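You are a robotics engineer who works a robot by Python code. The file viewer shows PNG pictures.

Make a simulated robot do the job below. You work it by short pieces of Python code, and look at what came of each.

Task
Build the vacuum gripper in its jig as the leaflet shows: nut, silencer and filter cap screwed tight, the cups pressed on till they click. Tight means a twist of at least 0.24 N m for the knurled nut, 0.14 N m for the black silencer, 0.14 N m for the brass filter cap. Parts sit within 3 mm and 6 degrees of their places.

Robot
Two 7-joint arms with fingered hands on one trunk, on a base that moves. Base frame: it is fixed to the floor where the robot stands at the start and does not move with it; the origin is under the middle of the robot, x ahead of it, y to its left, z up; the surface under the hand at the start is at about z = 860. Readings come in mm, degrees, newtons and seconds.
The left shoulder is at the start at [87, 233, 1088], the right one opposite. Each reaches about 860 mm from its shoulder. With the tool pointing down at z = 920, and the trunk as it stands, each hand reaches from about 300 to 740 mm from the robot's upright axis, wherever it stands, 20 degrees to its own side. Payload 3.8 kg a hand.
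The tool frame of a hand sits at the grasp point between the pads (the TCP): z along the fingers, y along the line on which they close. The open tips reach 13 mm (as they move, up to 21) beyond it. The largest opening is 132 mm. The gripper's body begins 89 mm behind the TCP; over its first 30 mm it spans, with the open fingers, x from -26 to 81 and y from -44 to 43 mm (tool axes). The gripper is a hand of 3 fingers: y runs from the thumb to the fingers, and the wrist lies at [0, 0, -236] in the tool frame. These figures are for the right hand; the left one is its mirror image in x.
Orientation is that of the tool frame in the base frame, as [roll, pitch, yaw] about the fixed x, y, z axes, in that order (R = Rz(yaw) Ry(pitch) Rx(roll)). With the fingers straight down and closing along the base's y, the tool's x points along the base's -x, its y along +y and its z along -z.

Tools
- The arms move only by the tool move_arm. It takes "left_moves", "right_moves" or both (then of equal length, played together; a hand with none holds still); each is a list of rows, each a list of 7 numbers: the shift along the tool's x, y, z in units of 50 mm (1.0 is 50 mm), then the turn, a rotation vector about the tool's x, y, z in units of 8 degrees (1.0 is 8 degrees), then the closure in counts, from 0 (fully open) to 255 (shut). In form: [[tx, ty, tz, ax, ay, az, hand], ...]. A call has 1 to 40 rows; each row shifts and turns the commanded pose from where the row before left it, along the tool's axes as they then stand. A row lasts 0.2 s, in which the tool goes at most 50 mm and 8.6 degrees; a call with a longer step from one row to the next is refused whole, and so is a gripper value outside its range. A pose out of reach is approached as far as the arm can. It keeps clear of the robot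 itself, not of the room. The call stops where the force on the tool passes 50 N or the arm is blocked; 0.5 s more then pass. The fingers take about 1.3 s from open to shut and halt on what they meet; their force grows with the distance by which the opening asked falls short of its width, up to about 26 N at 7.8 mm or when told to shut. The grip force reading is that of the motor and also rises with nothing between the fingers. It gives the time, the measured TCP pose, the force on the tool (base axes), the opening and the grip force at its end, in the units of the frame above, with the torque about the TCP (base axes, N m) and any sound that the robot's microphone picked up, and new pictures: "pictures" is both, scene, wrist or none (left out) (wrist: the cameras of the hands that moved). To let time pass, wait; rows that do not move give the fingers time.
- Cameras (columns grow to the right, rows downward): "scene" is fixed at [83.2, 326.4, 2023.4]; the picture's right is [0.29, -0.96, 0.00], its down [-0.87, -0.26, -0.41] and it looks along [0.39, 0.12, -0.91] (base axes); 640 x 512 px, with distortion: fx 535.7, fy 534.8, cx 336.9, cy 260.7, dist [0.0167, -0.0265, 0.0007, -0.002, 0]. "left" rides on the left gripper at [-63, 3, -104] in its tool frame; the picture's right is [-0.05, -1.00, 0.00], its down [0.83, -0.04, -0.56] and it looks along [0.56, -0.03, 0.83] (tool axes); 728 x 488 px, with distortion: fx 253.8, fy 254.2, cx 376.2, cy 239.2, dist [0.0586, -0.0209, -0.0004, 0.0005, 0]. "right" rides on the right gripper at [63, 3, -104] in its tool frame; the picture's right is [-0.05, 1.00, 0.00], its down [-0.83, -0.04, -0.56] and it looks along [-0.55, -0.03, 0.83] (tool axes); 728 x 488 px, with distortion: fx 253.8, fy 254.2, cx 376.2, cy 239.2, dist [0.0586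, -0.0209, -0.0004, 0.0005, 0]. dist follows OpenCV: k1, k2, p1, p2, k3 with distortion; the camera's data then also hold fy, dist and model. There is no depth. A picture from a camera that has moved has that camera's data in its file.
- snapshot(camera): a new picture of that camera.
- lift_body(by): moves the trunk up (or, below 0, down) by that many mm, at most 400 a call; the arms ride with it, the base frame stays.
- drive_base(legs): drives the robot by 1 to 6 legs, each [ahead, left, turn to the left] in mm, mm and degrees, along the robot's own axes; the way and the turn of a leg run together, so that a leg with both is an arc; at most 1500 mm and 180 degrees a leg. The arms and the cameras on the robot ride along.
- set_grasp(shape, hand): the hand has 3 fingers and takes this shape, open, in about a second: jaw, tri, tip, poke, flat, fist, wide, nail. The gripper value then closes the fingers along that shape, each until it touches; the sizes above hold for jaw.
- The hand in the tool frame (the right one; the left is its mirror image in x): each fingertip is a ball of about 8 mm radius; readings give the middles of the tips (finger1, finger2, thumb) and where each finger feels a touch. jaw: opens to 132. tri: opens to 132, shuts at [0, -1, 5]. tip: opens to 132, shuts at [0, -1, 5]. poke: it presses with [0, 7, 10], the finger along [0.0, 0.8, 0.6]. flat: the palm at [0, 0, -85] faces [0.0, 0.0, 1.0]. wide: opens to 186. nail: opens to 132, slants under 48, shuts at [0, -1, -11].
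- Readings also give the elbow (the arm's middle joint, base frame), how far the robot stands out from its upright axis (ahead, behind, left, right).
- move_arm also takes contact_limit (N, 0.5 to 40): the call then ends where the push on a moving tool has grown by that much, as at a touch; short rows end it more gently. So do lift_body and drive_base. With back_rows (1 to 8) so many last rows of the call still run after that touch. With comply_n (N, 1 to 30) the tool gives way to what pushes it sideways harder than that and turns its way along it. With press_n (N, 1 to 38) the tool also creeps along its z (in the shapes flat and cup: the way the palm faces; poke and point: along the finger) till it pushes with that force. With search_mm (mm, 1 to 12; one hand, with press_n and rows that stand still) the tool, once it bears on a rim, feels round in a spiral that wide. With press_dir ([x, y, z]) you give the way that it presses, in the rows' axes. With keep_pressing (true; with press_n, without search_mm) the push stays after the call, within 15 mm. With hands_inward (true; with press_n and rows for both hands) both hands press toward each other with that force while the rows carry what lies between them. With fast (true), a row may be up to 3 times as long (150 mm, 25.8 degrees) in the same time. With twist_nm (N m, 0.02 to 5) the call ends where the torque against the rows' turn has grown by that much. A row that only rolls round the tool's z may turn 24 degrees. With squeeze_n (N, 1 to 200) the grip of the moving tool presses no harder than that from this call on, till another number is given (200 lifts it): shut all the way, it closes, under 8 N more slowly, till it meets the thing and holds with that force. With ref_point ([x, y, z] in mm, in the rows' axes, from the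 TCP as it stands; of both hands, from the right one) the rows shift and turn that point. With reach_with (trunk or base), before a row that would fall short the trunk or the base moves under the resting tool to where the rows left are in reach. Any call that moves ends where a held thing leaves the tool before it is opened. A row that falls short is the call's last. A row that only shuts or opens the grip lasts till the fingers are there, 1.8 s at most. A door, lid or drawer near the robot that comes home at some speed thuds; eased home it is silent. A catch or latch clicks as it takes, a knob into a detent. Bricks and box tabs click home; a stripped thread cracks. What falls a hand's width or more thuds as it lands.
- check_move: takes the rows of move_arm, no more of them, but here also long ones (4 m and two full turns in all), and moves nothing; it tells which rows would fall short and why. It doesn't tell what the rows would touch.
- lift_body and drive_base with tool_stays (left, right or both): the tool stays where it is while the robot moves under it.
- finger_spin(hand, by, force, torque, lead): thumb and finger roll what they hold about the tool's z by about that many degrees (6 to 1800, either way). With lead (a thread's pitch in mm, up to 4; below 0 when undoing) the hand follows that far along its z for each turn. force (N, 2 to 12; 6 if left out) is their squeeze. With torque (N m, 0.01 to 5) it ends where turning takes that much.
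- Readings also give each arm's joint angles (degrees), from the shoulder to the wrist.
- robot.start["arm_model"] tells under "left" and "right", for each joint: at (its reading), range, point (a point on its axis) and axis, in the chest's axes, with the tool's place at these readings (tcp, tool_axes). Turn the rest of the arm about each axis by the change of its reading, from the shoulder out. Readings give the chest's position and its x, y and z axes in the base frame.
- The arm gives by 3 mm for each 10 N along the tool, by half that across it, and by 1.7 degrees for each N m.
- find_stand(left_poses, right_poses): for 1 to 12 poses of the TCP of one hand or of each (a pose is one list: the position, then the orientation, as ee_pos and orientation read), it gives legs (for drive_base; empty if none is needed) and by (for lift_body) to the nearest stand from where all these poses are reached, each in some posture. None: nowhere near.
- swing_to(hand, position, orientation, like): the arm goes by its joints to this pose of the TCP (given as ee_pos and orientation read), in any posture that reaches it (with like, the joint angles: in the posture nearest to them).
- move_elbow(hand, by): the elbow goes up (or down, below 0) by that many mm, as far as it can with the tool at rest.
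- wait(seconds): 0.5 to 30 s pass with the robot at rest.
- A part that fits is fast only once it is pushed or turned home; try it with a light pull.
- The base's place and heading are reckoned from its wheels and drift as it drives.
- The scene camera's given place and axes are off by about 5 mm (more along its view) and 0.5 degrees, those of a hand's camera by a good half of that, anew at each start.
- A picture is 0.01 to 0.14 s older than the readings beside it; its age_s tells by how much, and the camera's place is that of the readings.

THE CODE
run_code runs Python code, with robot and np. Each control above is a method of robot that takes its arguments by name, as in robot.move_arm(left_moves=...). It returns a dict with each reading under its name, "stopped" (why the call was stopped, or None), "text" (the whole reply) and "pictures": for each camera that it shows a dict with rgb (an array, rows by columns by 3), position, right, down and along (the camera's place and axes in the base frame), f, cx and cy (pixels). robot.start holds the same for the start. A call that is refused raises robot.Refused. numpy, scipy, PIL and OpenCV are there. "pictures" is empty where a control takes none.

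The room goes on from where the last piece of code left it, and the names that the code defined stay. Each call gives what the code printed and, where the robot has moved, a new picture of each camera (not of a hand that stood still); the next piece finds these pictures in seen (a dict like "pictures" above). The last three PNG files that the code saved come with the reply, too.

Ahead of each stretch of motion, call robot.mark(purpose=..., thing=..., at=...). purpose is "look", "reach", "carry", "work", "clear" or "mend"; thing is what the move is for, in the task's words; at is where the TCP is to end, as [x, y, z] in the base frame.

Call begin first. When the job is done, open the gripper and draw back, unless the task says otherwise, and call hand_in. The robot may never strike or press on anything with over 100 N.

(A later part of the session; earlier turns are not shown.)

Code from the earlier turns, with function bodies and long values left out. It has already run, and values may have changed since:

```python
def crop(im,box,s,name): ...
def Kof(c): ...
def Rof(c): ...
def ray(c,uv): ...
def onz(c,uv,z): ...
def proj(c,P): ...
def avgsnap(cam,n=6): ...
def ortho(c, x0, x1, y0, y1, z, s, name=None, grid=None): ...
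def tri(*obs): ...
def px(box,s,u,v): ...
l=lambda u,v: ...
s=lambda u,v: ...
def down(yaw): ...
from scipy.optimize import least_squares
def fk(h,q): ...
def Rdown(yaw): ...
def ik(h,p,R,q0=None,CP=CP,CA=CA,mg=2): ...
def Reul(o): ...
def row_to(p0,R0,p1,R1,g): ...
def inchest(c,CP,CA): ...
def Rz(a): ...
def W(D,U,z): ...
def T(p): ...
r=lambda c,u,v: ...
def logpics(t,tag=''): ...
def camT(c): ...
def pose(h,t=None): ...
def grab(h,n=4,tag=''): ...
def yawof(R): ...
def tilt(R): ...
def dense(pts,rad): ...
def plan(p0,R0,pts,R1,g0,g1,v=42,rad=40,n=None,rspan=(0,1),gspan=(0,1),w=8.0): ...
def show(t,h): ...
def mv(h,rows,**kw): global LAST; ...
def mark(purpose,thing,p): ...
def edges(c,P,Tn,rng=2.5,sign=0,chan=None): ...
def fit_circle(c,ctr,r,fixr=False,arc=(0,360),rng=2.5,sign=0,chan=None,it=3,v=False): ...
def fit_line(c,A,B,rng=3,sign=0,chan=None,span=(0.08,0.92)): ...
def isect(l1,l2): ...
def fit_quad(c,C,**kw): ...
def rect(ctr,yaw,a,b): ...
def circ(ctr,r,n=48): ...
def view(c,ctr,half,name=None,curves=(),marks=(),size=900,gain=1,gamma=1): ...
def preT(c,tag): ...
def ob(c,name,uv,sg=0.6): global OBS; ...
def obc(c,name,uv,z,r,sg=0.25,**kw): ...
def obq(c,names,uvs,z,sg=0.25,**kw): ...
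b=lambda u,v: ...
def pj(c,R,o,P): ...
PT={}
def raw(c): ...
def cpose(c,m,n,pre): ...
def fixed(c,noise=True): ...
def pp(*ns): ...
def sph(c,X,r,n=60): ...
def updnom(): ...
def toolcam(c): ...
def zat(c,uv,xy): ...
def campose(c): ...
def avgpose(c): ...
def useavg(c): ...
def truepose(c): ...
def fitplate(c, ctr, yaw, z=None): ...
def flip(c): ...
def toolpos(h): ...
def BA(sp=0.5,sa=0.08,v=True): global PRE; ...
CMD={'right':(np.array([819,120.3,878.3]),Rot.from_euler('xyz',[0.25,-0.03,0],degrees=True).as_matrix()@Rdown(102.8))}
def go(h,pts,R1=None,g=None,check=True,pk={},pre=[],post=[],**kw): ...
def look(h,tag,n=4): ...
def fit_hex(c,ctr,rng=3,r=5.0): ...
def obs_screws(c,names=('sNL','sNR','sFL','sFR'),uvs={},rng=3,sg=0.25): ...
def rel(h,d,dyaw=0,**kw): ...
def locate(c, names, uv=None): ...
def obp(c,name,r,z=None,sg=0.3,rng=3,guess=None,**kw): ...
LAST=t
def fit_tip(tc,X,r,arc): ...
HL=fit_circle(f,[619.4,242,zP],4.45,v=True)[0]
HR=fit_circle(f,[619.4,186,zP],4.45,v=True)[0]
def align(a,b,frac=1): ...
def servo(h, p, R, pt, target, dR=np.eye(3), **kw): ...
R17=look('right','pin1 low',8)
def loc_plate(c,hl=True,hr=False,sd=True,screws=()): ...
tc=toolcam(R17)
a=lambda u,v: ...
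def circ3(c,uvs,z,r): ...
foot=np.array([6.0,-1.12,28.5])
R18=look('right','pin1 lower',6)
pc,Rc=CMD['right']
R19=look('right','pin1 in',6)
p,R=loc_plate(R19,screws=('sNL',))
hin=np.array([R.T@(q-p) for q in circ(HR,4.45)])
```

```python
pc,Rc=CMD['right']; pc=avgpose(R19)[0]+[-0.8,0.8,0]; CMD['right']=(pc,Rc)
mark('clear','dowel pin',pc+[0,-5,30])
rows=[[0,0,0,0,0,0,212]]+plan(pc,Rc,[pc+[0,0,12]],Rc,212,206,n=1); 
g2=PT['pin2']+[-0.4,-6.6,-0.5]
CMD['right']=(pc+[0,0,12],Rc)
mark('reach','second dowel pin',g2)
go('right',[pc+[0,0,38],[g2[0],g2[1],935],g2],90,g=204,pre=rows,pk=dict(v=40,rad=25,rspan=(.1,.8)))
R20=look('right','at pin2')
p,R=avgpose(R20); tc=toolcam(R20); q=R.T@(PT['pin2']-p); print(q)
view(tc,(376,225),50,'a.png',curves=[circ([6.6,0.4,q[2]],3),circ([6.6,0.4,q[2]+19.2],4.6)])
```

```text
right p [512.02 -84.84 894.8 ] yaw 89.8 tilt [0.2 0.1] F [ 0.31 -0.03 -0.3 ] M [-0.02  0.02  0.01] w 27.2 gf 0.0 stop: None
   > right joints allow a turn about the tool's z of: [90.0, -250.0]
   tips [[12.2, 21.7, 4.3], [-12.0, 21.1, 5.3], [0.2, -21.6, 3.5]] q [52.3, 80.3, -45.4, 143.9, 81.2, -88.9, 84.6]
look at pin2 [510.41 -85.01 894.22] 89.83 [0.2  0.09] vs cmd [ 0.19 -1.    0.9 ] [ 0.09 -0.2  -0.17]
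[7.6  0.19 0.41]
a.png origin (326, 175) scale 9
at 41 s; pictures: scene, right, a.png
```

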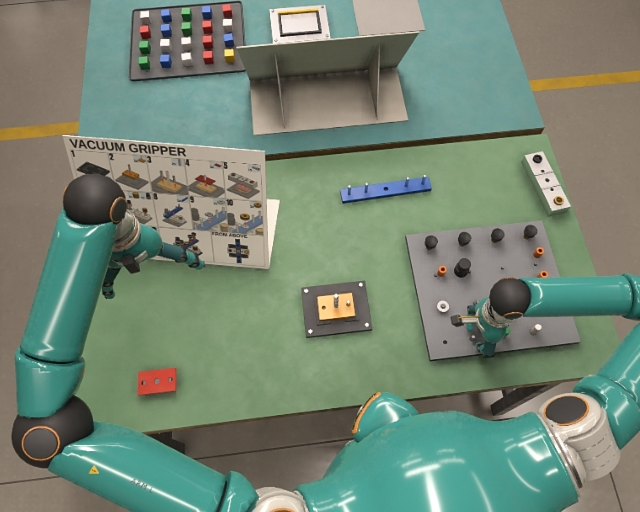

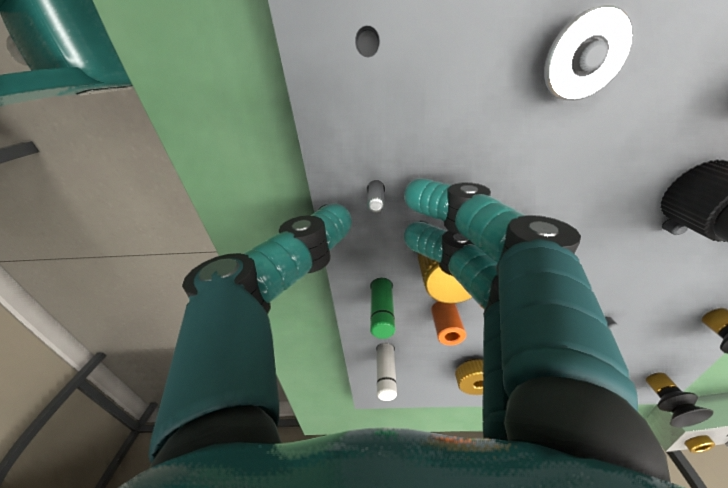

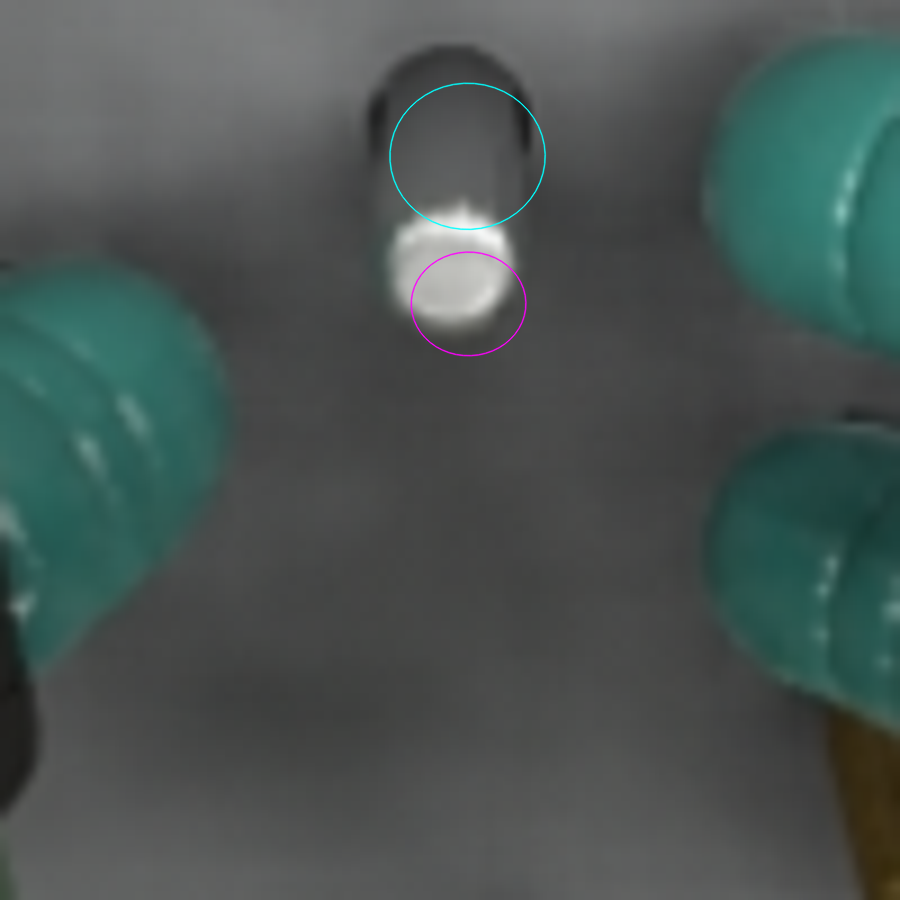

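```python
f=fixed(R20)
view(f,(440,320),(90,100),'b.png',curves=[circ(PT['cap'],15),circ(PT['green'],5),circ(PT['white'],5),circ(PT['sl2'],9)])
pc,Rc=CMD['right']
go('right',[pc+[-0.4,1.8,-0.8]],Rc,g=214,pk=dict(n=2),post=[[0,0,0,0,0,0,255]],squeeze_n=14)
R21=look('right','pin2 gripped')
view(toolcam(R21),(376,225),50,'a.png',curves=[circ([6.6,0.4,-0.5],3),circ([6.6,0.4,18.7],4.6)])
```

```text
b.png origin (350, 220) scale 4
right p [512.06 -83.77 894.7 ] yaw 89.8 tilt [ 0.2 -0. ] F [-0.26 -0.1  -0.7 ] M [ 0.04 -0.04 -0.01] w 0.9 gf 13.6 stop: None
   > right_touch: [[8.6, 4.7, 4.8], -, [3.9, -2.5, 2.9]]
   > right joints allow a turn about the tool's z of: [90.0, -250.0]
   tips [[11.7, 8.9, 5.3], [-12.4, 2.4, 3.8], [-0.2, -7.1, 3.1]] q [52.4, 80.0, -45.6, 143.8, 81.0, -89.1, 84.8]
look pin2 gripped [511.55 -84.02 894.21] 89.82 [0.2  0.05] vs cmd [ 1.73 -1.82  1.69] [ 0.05 -0.2  -0.18]
a.png origin (326, 175) scale 9
at 43 s; pictures: scene, right, b.png, a.png
```

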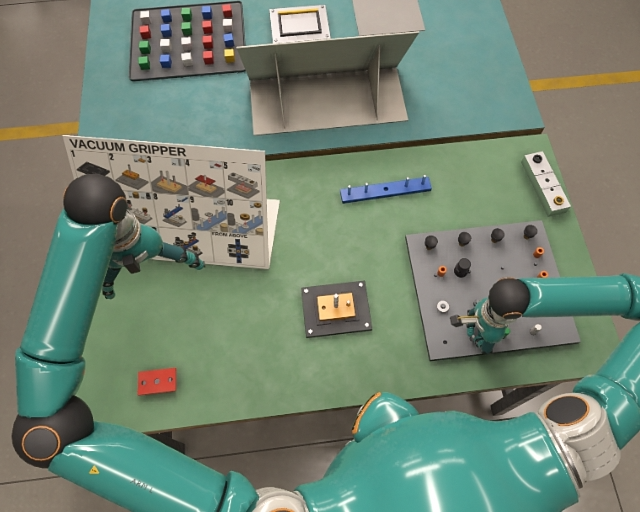

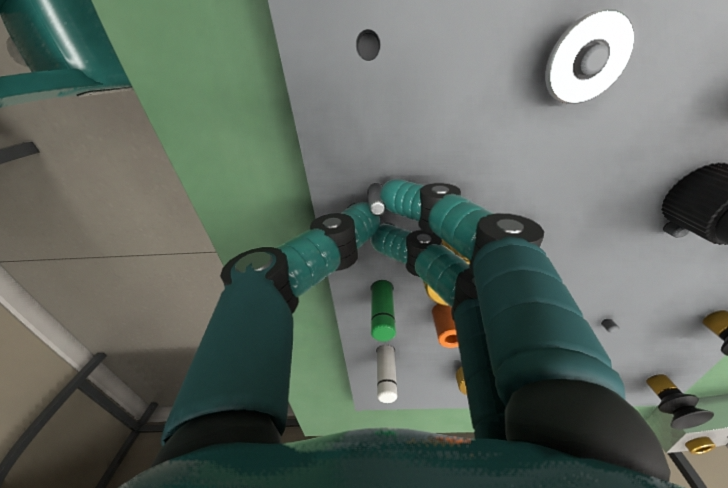

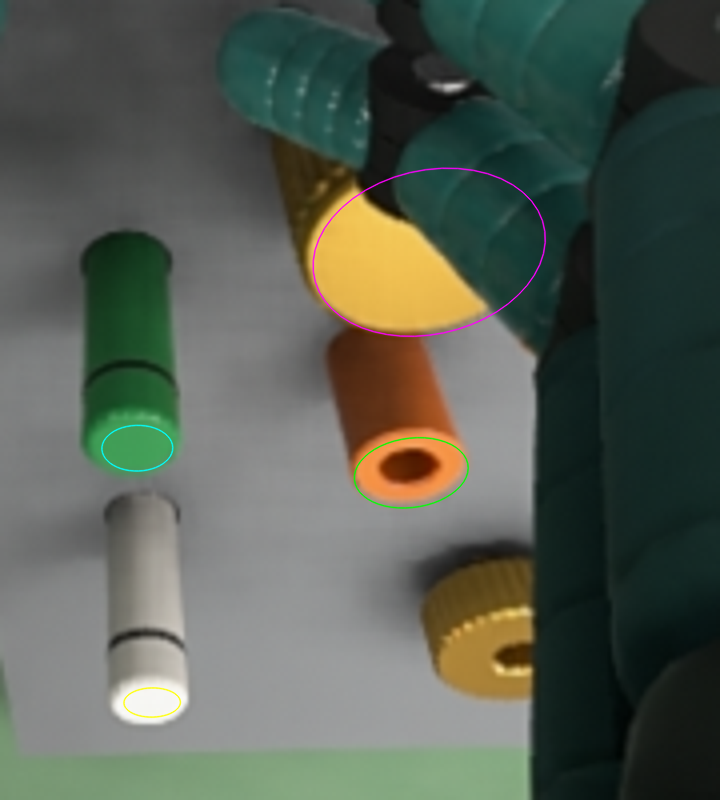

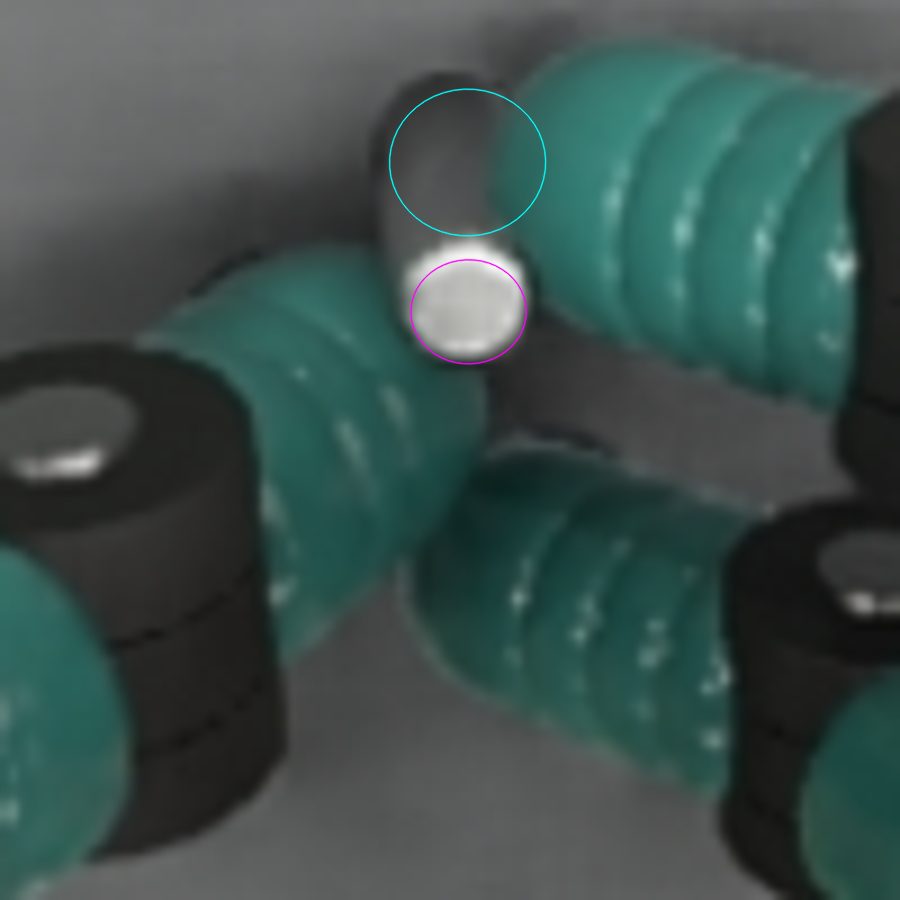

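```python
foot=np.array([6.3,-1.1,28.5]); Rt=Rdown(107); Rt=align(Rt@np.array([-0.5,-1.8,29]),np.array([0,0,-1.]),0.9)@Rt
tg=HL+[0,0,7]-Rt@foot; print(tg)
pc,Rc=CMD['right']
mark('carry','second dowel pin',tg-[0,0,17])
rows=plan(pc,Rc,[pc+[0,0,16]],Rc,255,255,n=4); CMD['right']=(pc+[0,0,16],Rc)
go('right',[pc+[0,0,50],[600,180,995],[tg[0],tg[1]+4,995],tg],Rt,pre=rows,pk=dict(v=40,rad=25,rspan=(.1,.7)))
R22=look('right','pin2 over hole',8)
view(toolcam(R22),(376,195),28,'a.png',size=1100,gain=1.3)
```

```text
[620.59 235.3  919.89]
right p [620.75 233.46 920.5 ] yaw 107.0 tilt [2.83 2.01] F [1.14 0.58 0.  ] M [-0.02 -0.01  0.03] w 0.0 gf 14.1 stop: None
   > right joints allow a turn about the tool's z of: [100.0, -240.0]
   tips [[11.7, 1.9, 4.2], [-11.3, 1.2, 4.1], [0.3, -4.2, 2.9]] q [90.8, 25.7, -66.6, 90.8, 78.8, -93.1, 74.6]
look pin2 over hole [620.41 232.97 920.27] 107.02 [2.81 1.98] vs cmd [-0.18 -2.34  0.38] [ 0.2  -0.02 -0.01]
a.png origin (348, 167) scale 20
at 47 s; pictures: scene, right, a.png
```

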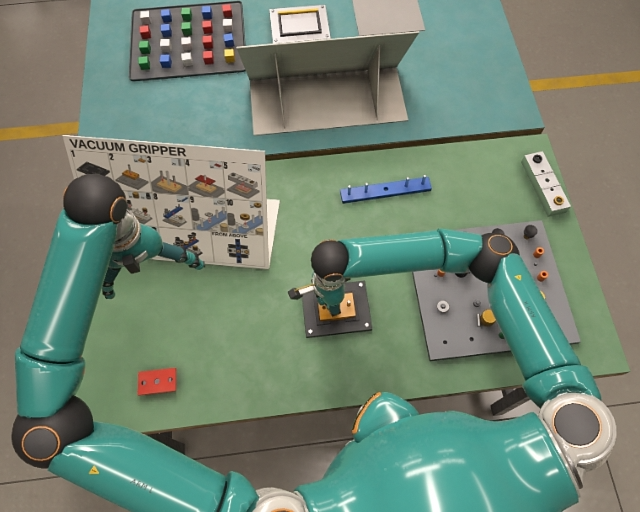

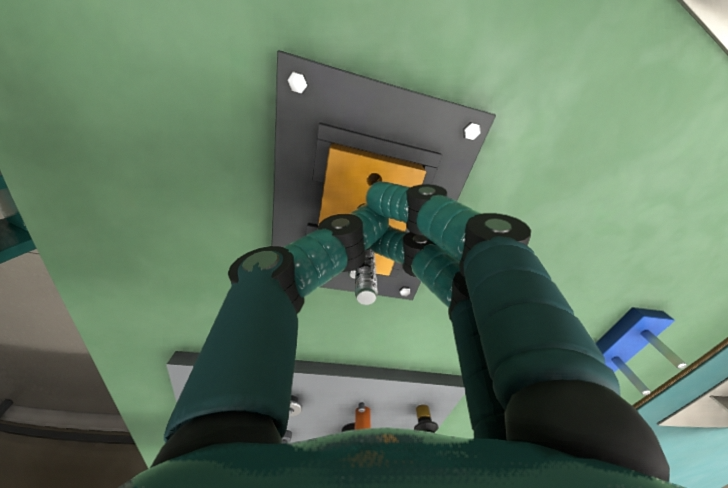

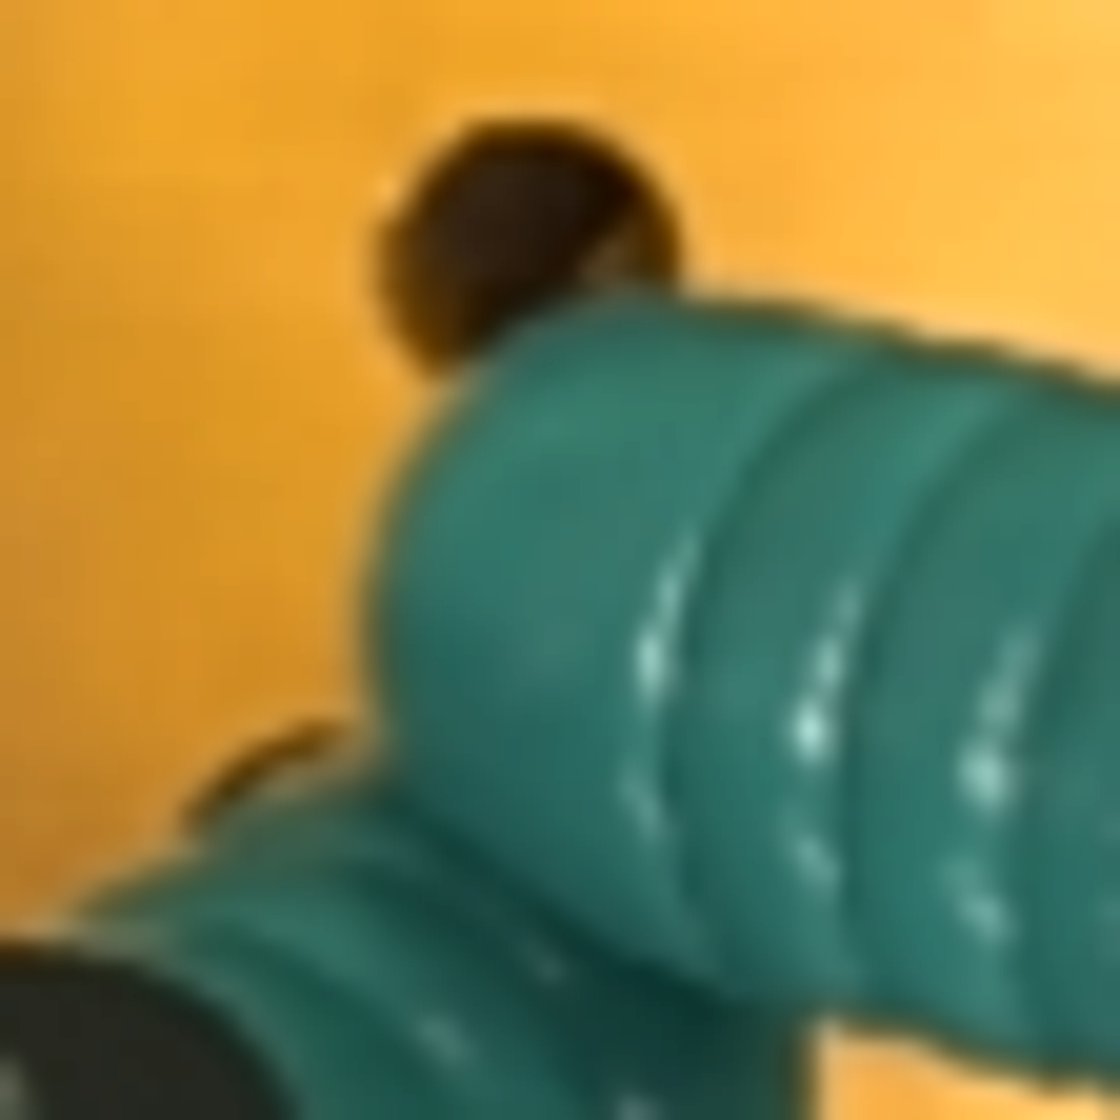

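```python
S3=grab('scene',8,'S3'); S3['grp']='pre'; fs=fixed(S3)
view(fs,(480,315),(45,40),'a.png',size=1300,marks=[PT['cap'],PT['peg'],PT['green'],PT['washer']])
ortho(fs,480,640,-180,0,878.5,7,'b.png',grid=20)
```

```text
a.png origin (435, 275) scale 14
at 47 s; pictures: a.png, b.png
```

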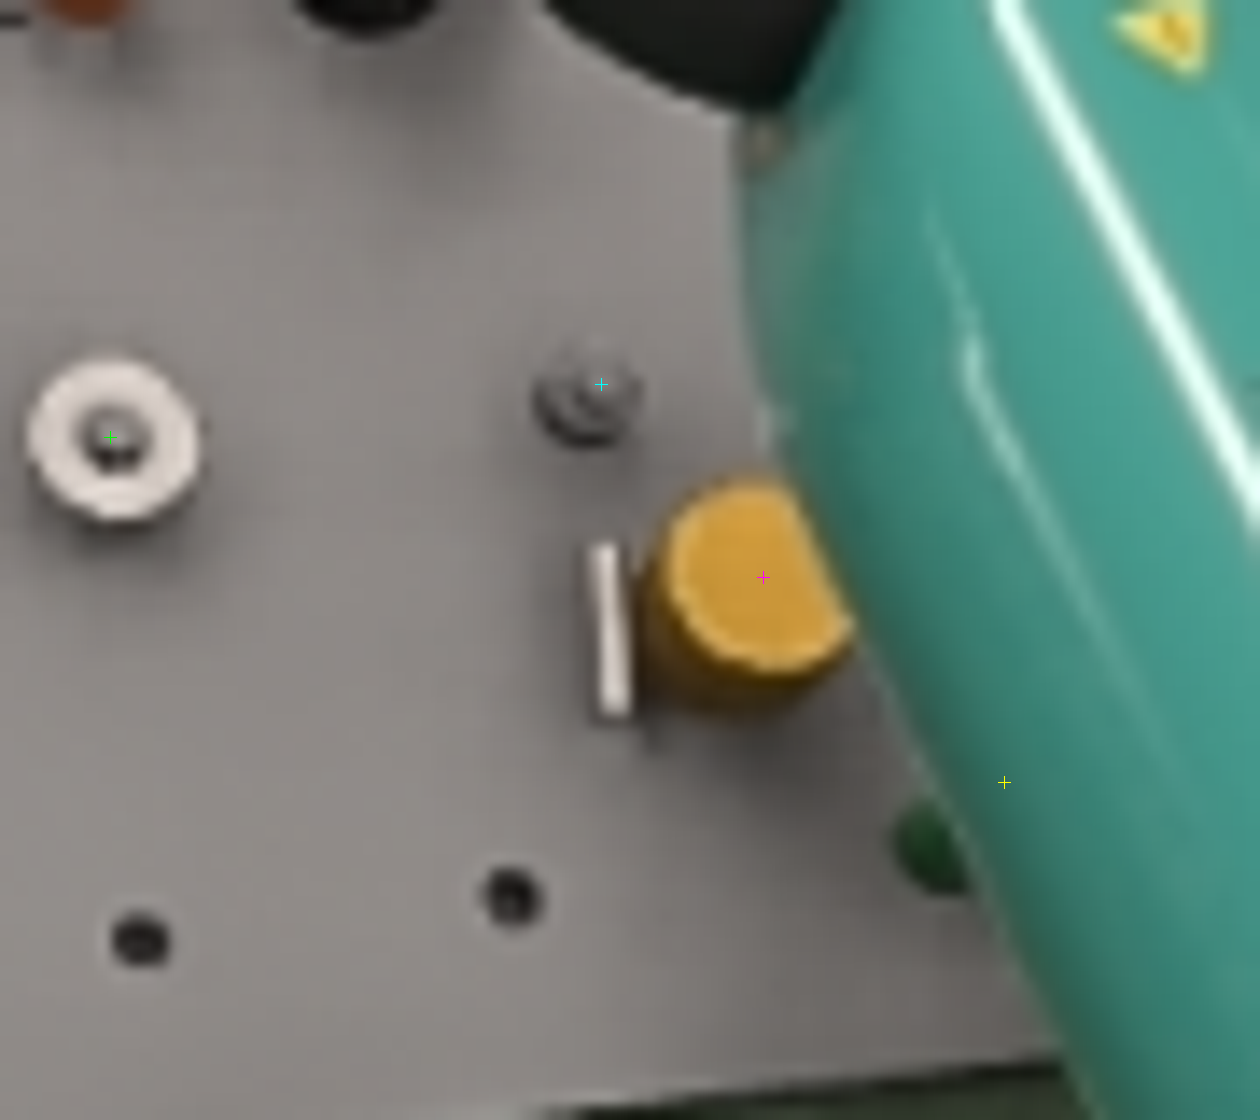

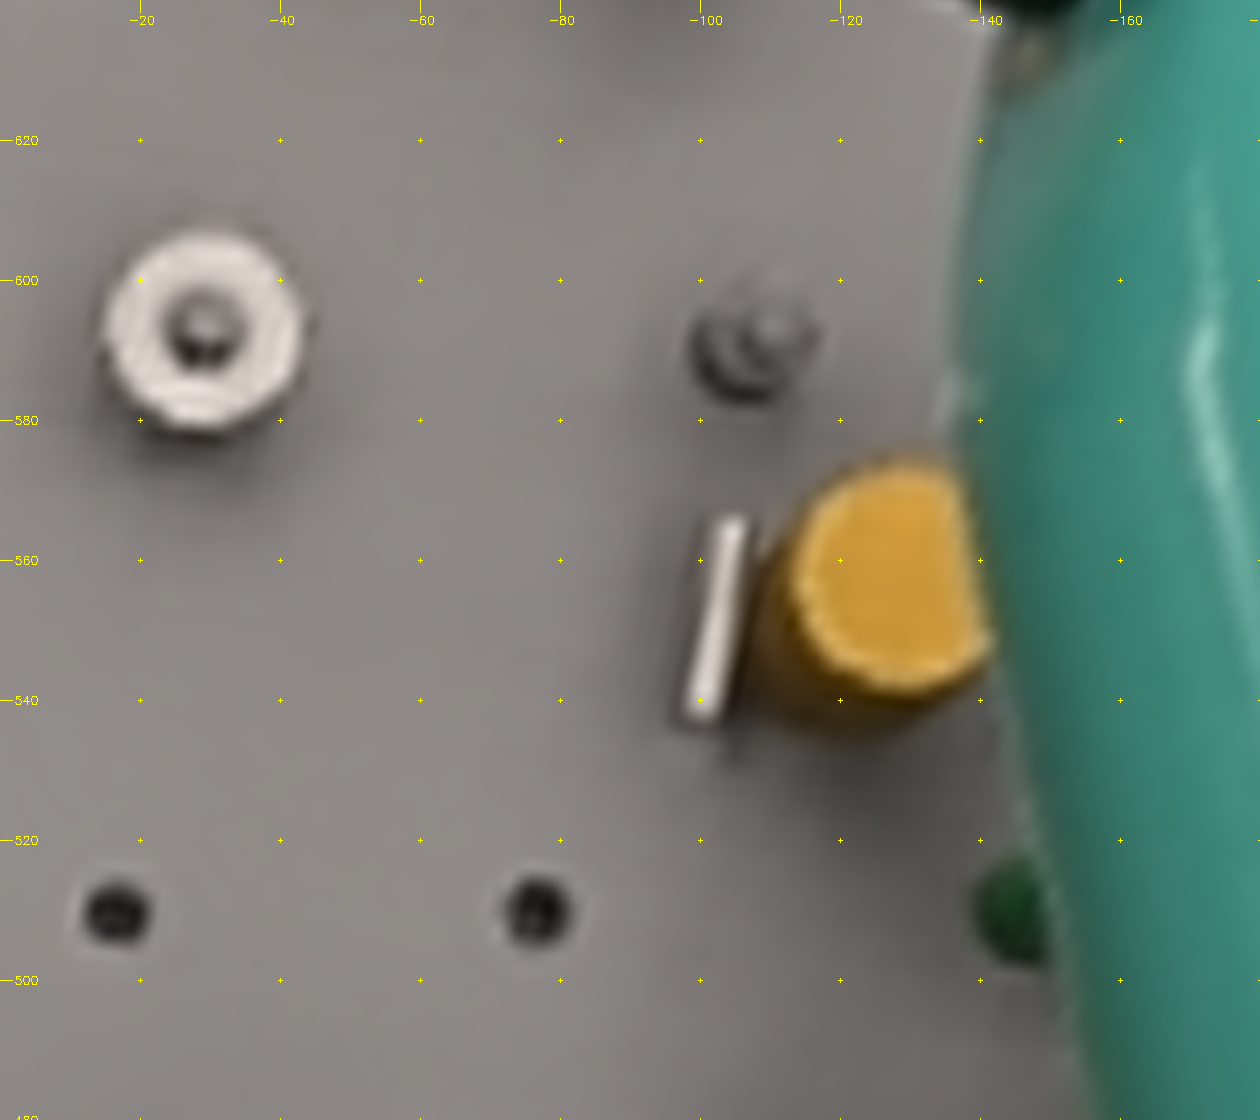

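```python
pc,Rc=CMD['right']; cp=PT['cap']
g=np.array([cp[0]+1.5,cp[1],cp[2]+14])
mark('mend','brass filter cap, in the way of the dropped pin',[g[0],g[1],899])
go('right',[pc+[0,2,62],[585,60,985],[g[0],g[1]+5,955],g],90,g=160,pk=dict(v=42,rad=25,rspan=(.15,.8),gspan=(.2,.7)),squeeze_n=15)
R23=look('right','over cap')
f=fixed(R23); view(f,(376,200),(130,130),'a.png',size=1300,curves=[circ(cp,15)])
```

```text
right p [ 551.04 -122.66  915.1 ] yaw 89.9 tilt [0.1 0.2] F [ 0.41  0.91 -0.3 ] M [-0.04  0.04 -0.02] w 48.4 gf 0.0 stop: None
   > right joints allow a turn about the tool's z of: [100.0, -240.0]
   tips [[12.5, 31.7, 4.4], [-12.4, 32.2, 6.2], [0.1, -33.1, 3.7]] q [59.3, 90.9, -51.3, 136.7, 88.8, -81.3, 71.8]
look over cap [ 550.55 -122.53  915.25] 89.92 [0.09 0.21] vs cmd [-1.57 -1.42 -0.3 ] [ 0.21 -0.09 -0.08]
a.png origin (246, 70) scale 5
at 50 s; pictures: scene, right, a.png
```

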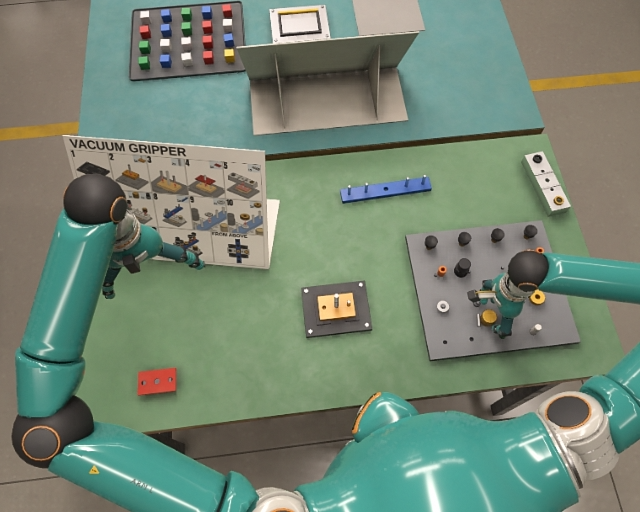

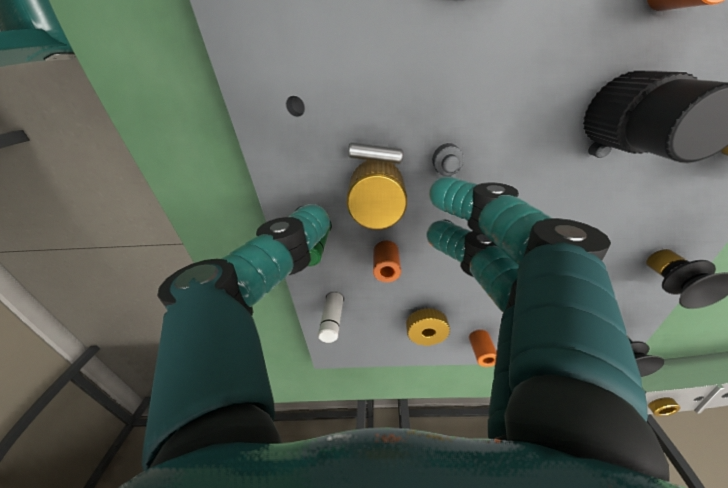

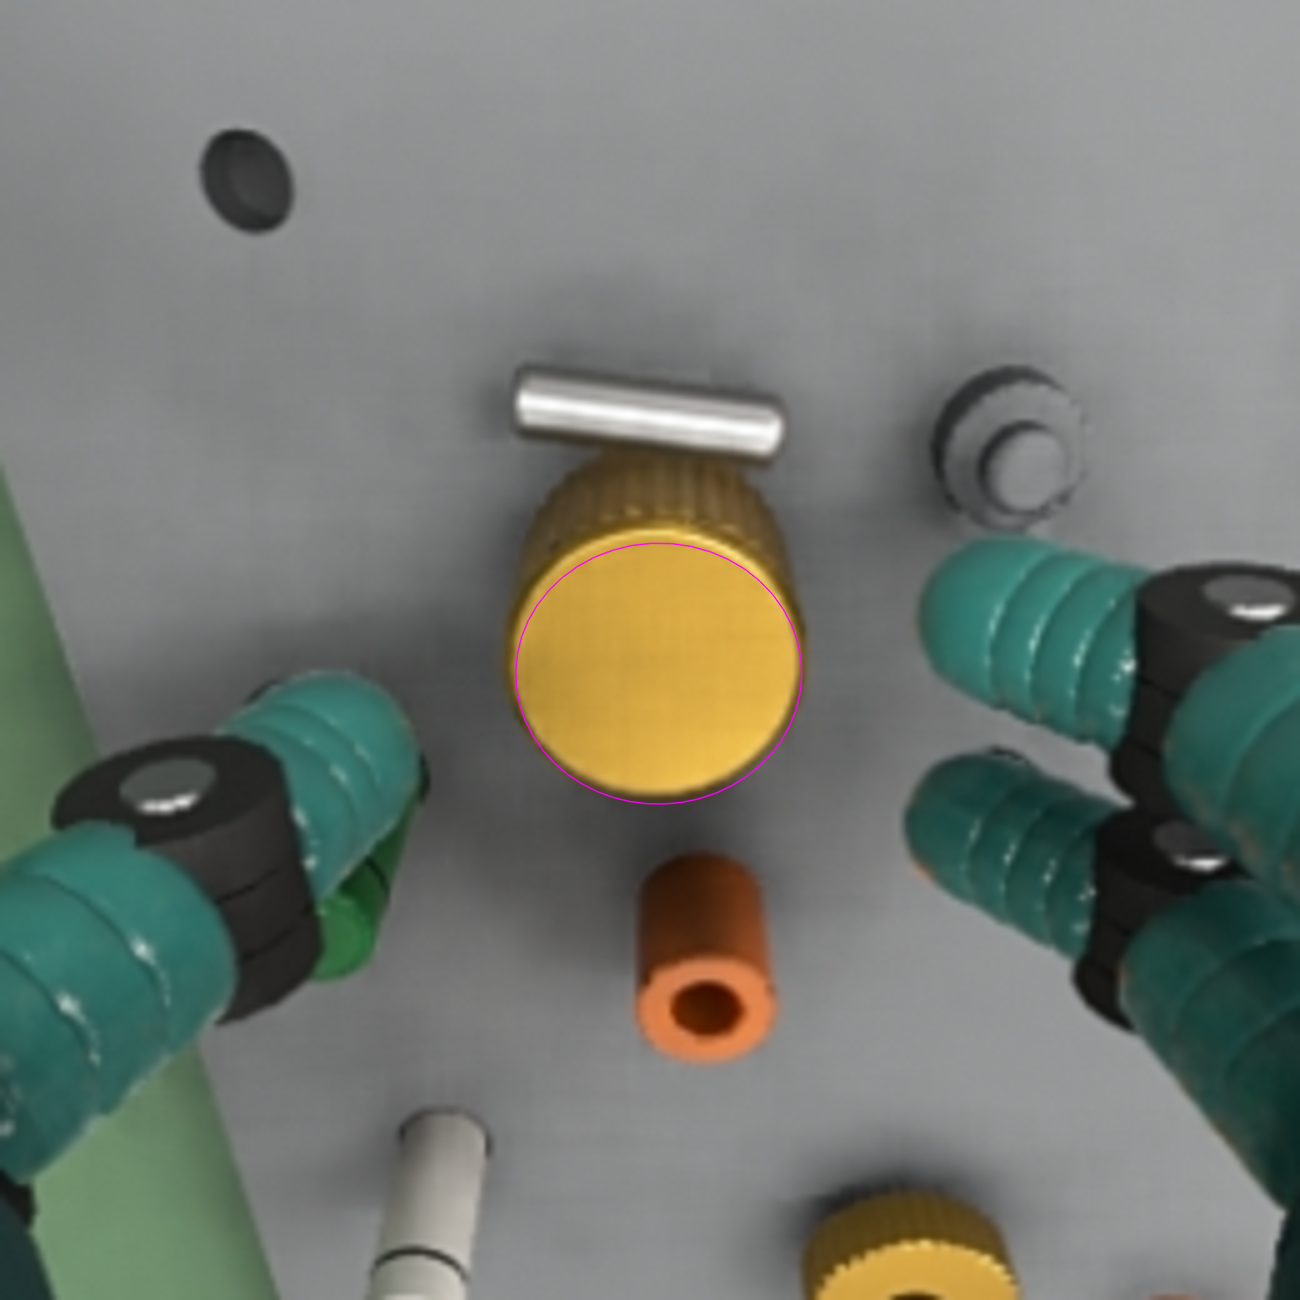

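```python
pc,Rc=CMD['right']
go('right',[pc+[-1.2,1.5,-5],pc+[-1.2,1.5,-17]],Rc,g=168,pk=dict(n=4,rad=3),post=[[0,0,0,0,0,0,255]],squeeze_n=15)
R24=look('right','cap gripped',2)
tch=LAST['right_touch']; print(tch)
```

```text
right p [ 551.09 -121.59  899.7 ] yaw 89.8 tilt [0.1 0.2] F [-0.11  0.49 -0.4 ] M [0. 0. 0.] w 24.0 gf 10.9 stop: None
   > right_touch: [[8.6, 13.9, 5.2], [-8.9, 13.5, 4.6], [-1.0, -15.4, 3.2]]
   > right joints allow a turn about the tool's z of: [100.0, -240.0]
   tips [[12.1, 19.6, 4.8], [-11.9, 18.9, 5.4], [-0.3, -20.7, 4.0]] q [57.7, 89.3, -52.6, 136.4, 85.7, -80.4, 72.6]
look cap gripped [ 550.65 -121.57  900.11] 89.81 [0.13 0.15] vs cmd [-0.27 -1.96  1.55] [ 0.15 -0.13 -0.19]
[[8.6, 13.9, 5.2], [-8.9, 13.5, 4.6], [-1.0, -15.4, 3.2]]
at 52 s; pictures: scene, right
```

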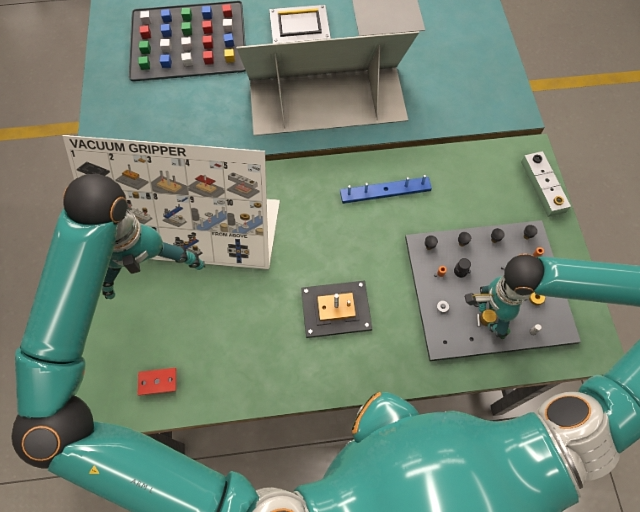

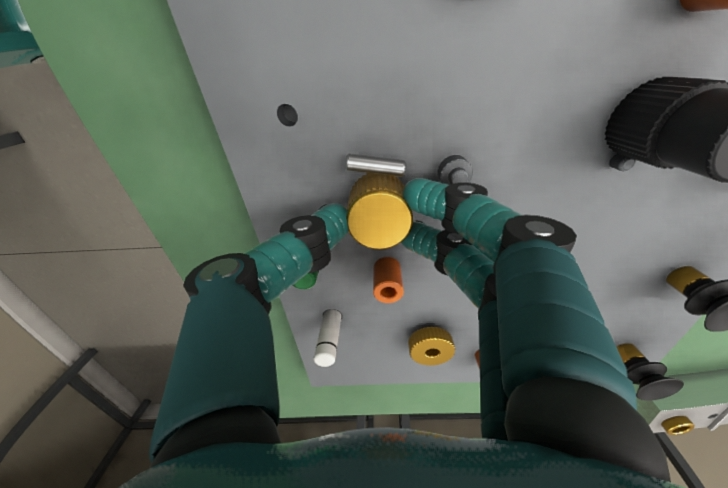

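```python
pc,Rc=CMD['right']; tg=np.array([634,-146,pc[2]+3])
mark('mend','brass filter cap, set aside',tg)
go('right',[pc+[0,-2,24],tg+[0,0,21],tg],Rc,pk=dict(v=25,rad=15))
t=mv('right',[[0,0,0,0,0,0,255]]*4,press_n=2); CMD['right']=pose('right')
```

```text
right p [ 636.91 -145.8   901.3 ] yaw 89.8 tilt [0.1 0.2] F [ 0.43 -0.74 -0.6 ] M [-0.02 -0.   -0.02] w 22.6 gf 14.6 stop: None
   > right_touch: [[9.4, 13.7, 4.9], [-8.6, 12.8, 5.2], [-0.8, -15.0, 3.5]]
   > right joints allow a turn about the tool's z of: [110.0, -230.0]
   tips [[11.7, 19.1, 5.2], [-11.5, 17.8, 6.7], [-0.3, -20.7, 4.0]] q [62.0, 85.6, -54.1, 118.2, 88.3, -82.2, 58.0]
right p [ 635.38 -146.75  898.7 ] yaw 89.8 tilt [0.2 0.2] F [ 0.32 -0.26  1.9 ] M [ 0.03 -0.03  0.02] w 22.5 gf 15.1 stop: None
   > right_touch: [[9.6, 13.5, 5.1], [-7.8, 13.0, 4.8], [-0.6, -15.0, 3.8]]
   > right joints allow a turn about the tool's z of: [110.0, -230.0]
   tips [[11.7, 19.1, 5.2], [-13.1, 18.2, 5.0], [-0.3, -20.7, 4.0]] q [61.7, 85.5, -54.1, 118.2, 88.1, -81.9, 57.9]
at 55 s; pictures: scene, right
```

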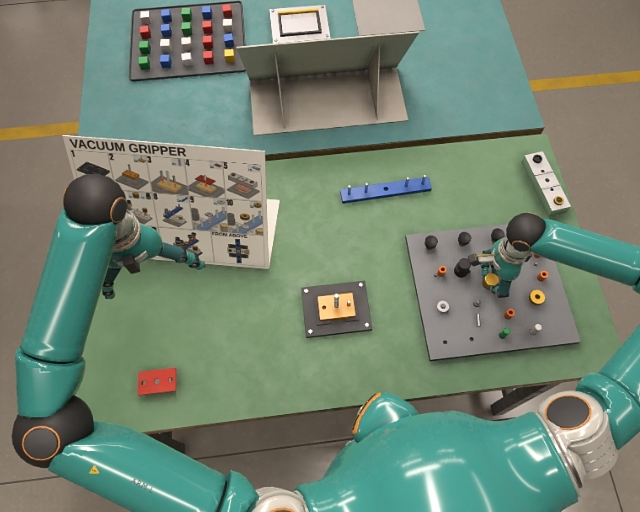

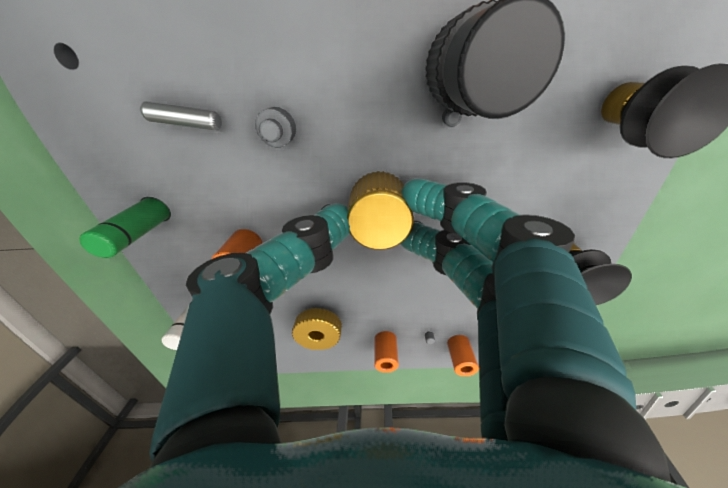

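```python
R25=look('right','cap set'); R25['n']=np.zeros(6)
f=fixed(R25)
obp(R25,'sil',14,sg=.4,rng=5); obp(R25,'green',5.5,sg=.5,rng=5); obp(R25,'nut',4.3,sg=.5,rng=4); obp(R25,'sl3',4.3,sg=.5,rng=4); obp(R25,'sl4',4.3,sg=.5,rng=4); obp(R25,'peg',4,sg=.5,rng=4)
obp(R23,'sl2',4.3,rng=4);obp(R23,'nut',4.3,sg=.4,rng=4); obp(R23,'peg',4,sg=.5,rng=4); obp(R23,'cap',15,sg=.4); obp(R23,'sl4',4.3,sg=.5,rng=4) if False else None
obp(R20,'washer',14,rng=5); obp(R20,'sl2',4.3,sg=.4,rng=4)
view(f,(200,160),(140,120),'a.png',size=1400,marks=[PT['green'],PT['peg']])
ortho(fixed(R23),525,580,-125,-80,878.6,20,'b.png',grid=10)
```

```text
look cap set [ 635.32 -147.41  898.66] 89.82 [0.16 0.16] vs cmd [-0.06 -0.65 -0.04] [-0.04  0.04  0.02]
cap set sil [675.1  -88.39 919.22] d [ 0.06 -0.35  0.  ] r 12.99 rms 0.15
cap set green [ 510.72 -147.57  909.93] d [-0.27  0.16  0.  ] r 6.86 rms 0.25
cap set nut [ 586.65 -243.45  890.13] d [-0.14  1.    0.  ] r 5.24 rms 0.22
cap set sl3 [ 635.99 -270.2   898.18] d [-1.05  1.57  0.  ] r 4.34 rms 0.17
cap set sl4 [ 695.84 -277.83  897.84] d [-1.94  1.29  0.  ] r 4.28 rms 0.16
cap set peg [ 590.3  -107.28  886.02] d [-0.28  0.61  0.  ] r 4.16 rms 0.15
over cap sl2 [ 554.59 -168.96  898.36] d [-0.07  2.53  0.  ] r 4.58 rms 0.13
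over cap nut [ 586.55 -241.76  890.13] d [-0.23  2.69  0.  ] r 5.18 rms 0.26
over cap peg [ 590.93 -105.9   886.02] d [0.34 1.99 0.  ] r 4.10 rms 0.26
over cap cap [ 550.3  -119.67  901.55] d [-0.31  1.44  0.  ] r 14.98 rms 0.10
at pin2 washer [589.99 -25.91 885.58] d [-0.78  0.95  0.  ] r 13.51 rms 0.07
at pin2 sl2 [ 554.05 -169.52  898.36] d [-0.61  1.97  0.  ] r 4.46 rms 0.19
a.png origin (60, 40) scale 5
at 55 s; pictures: a.png, b.png
```

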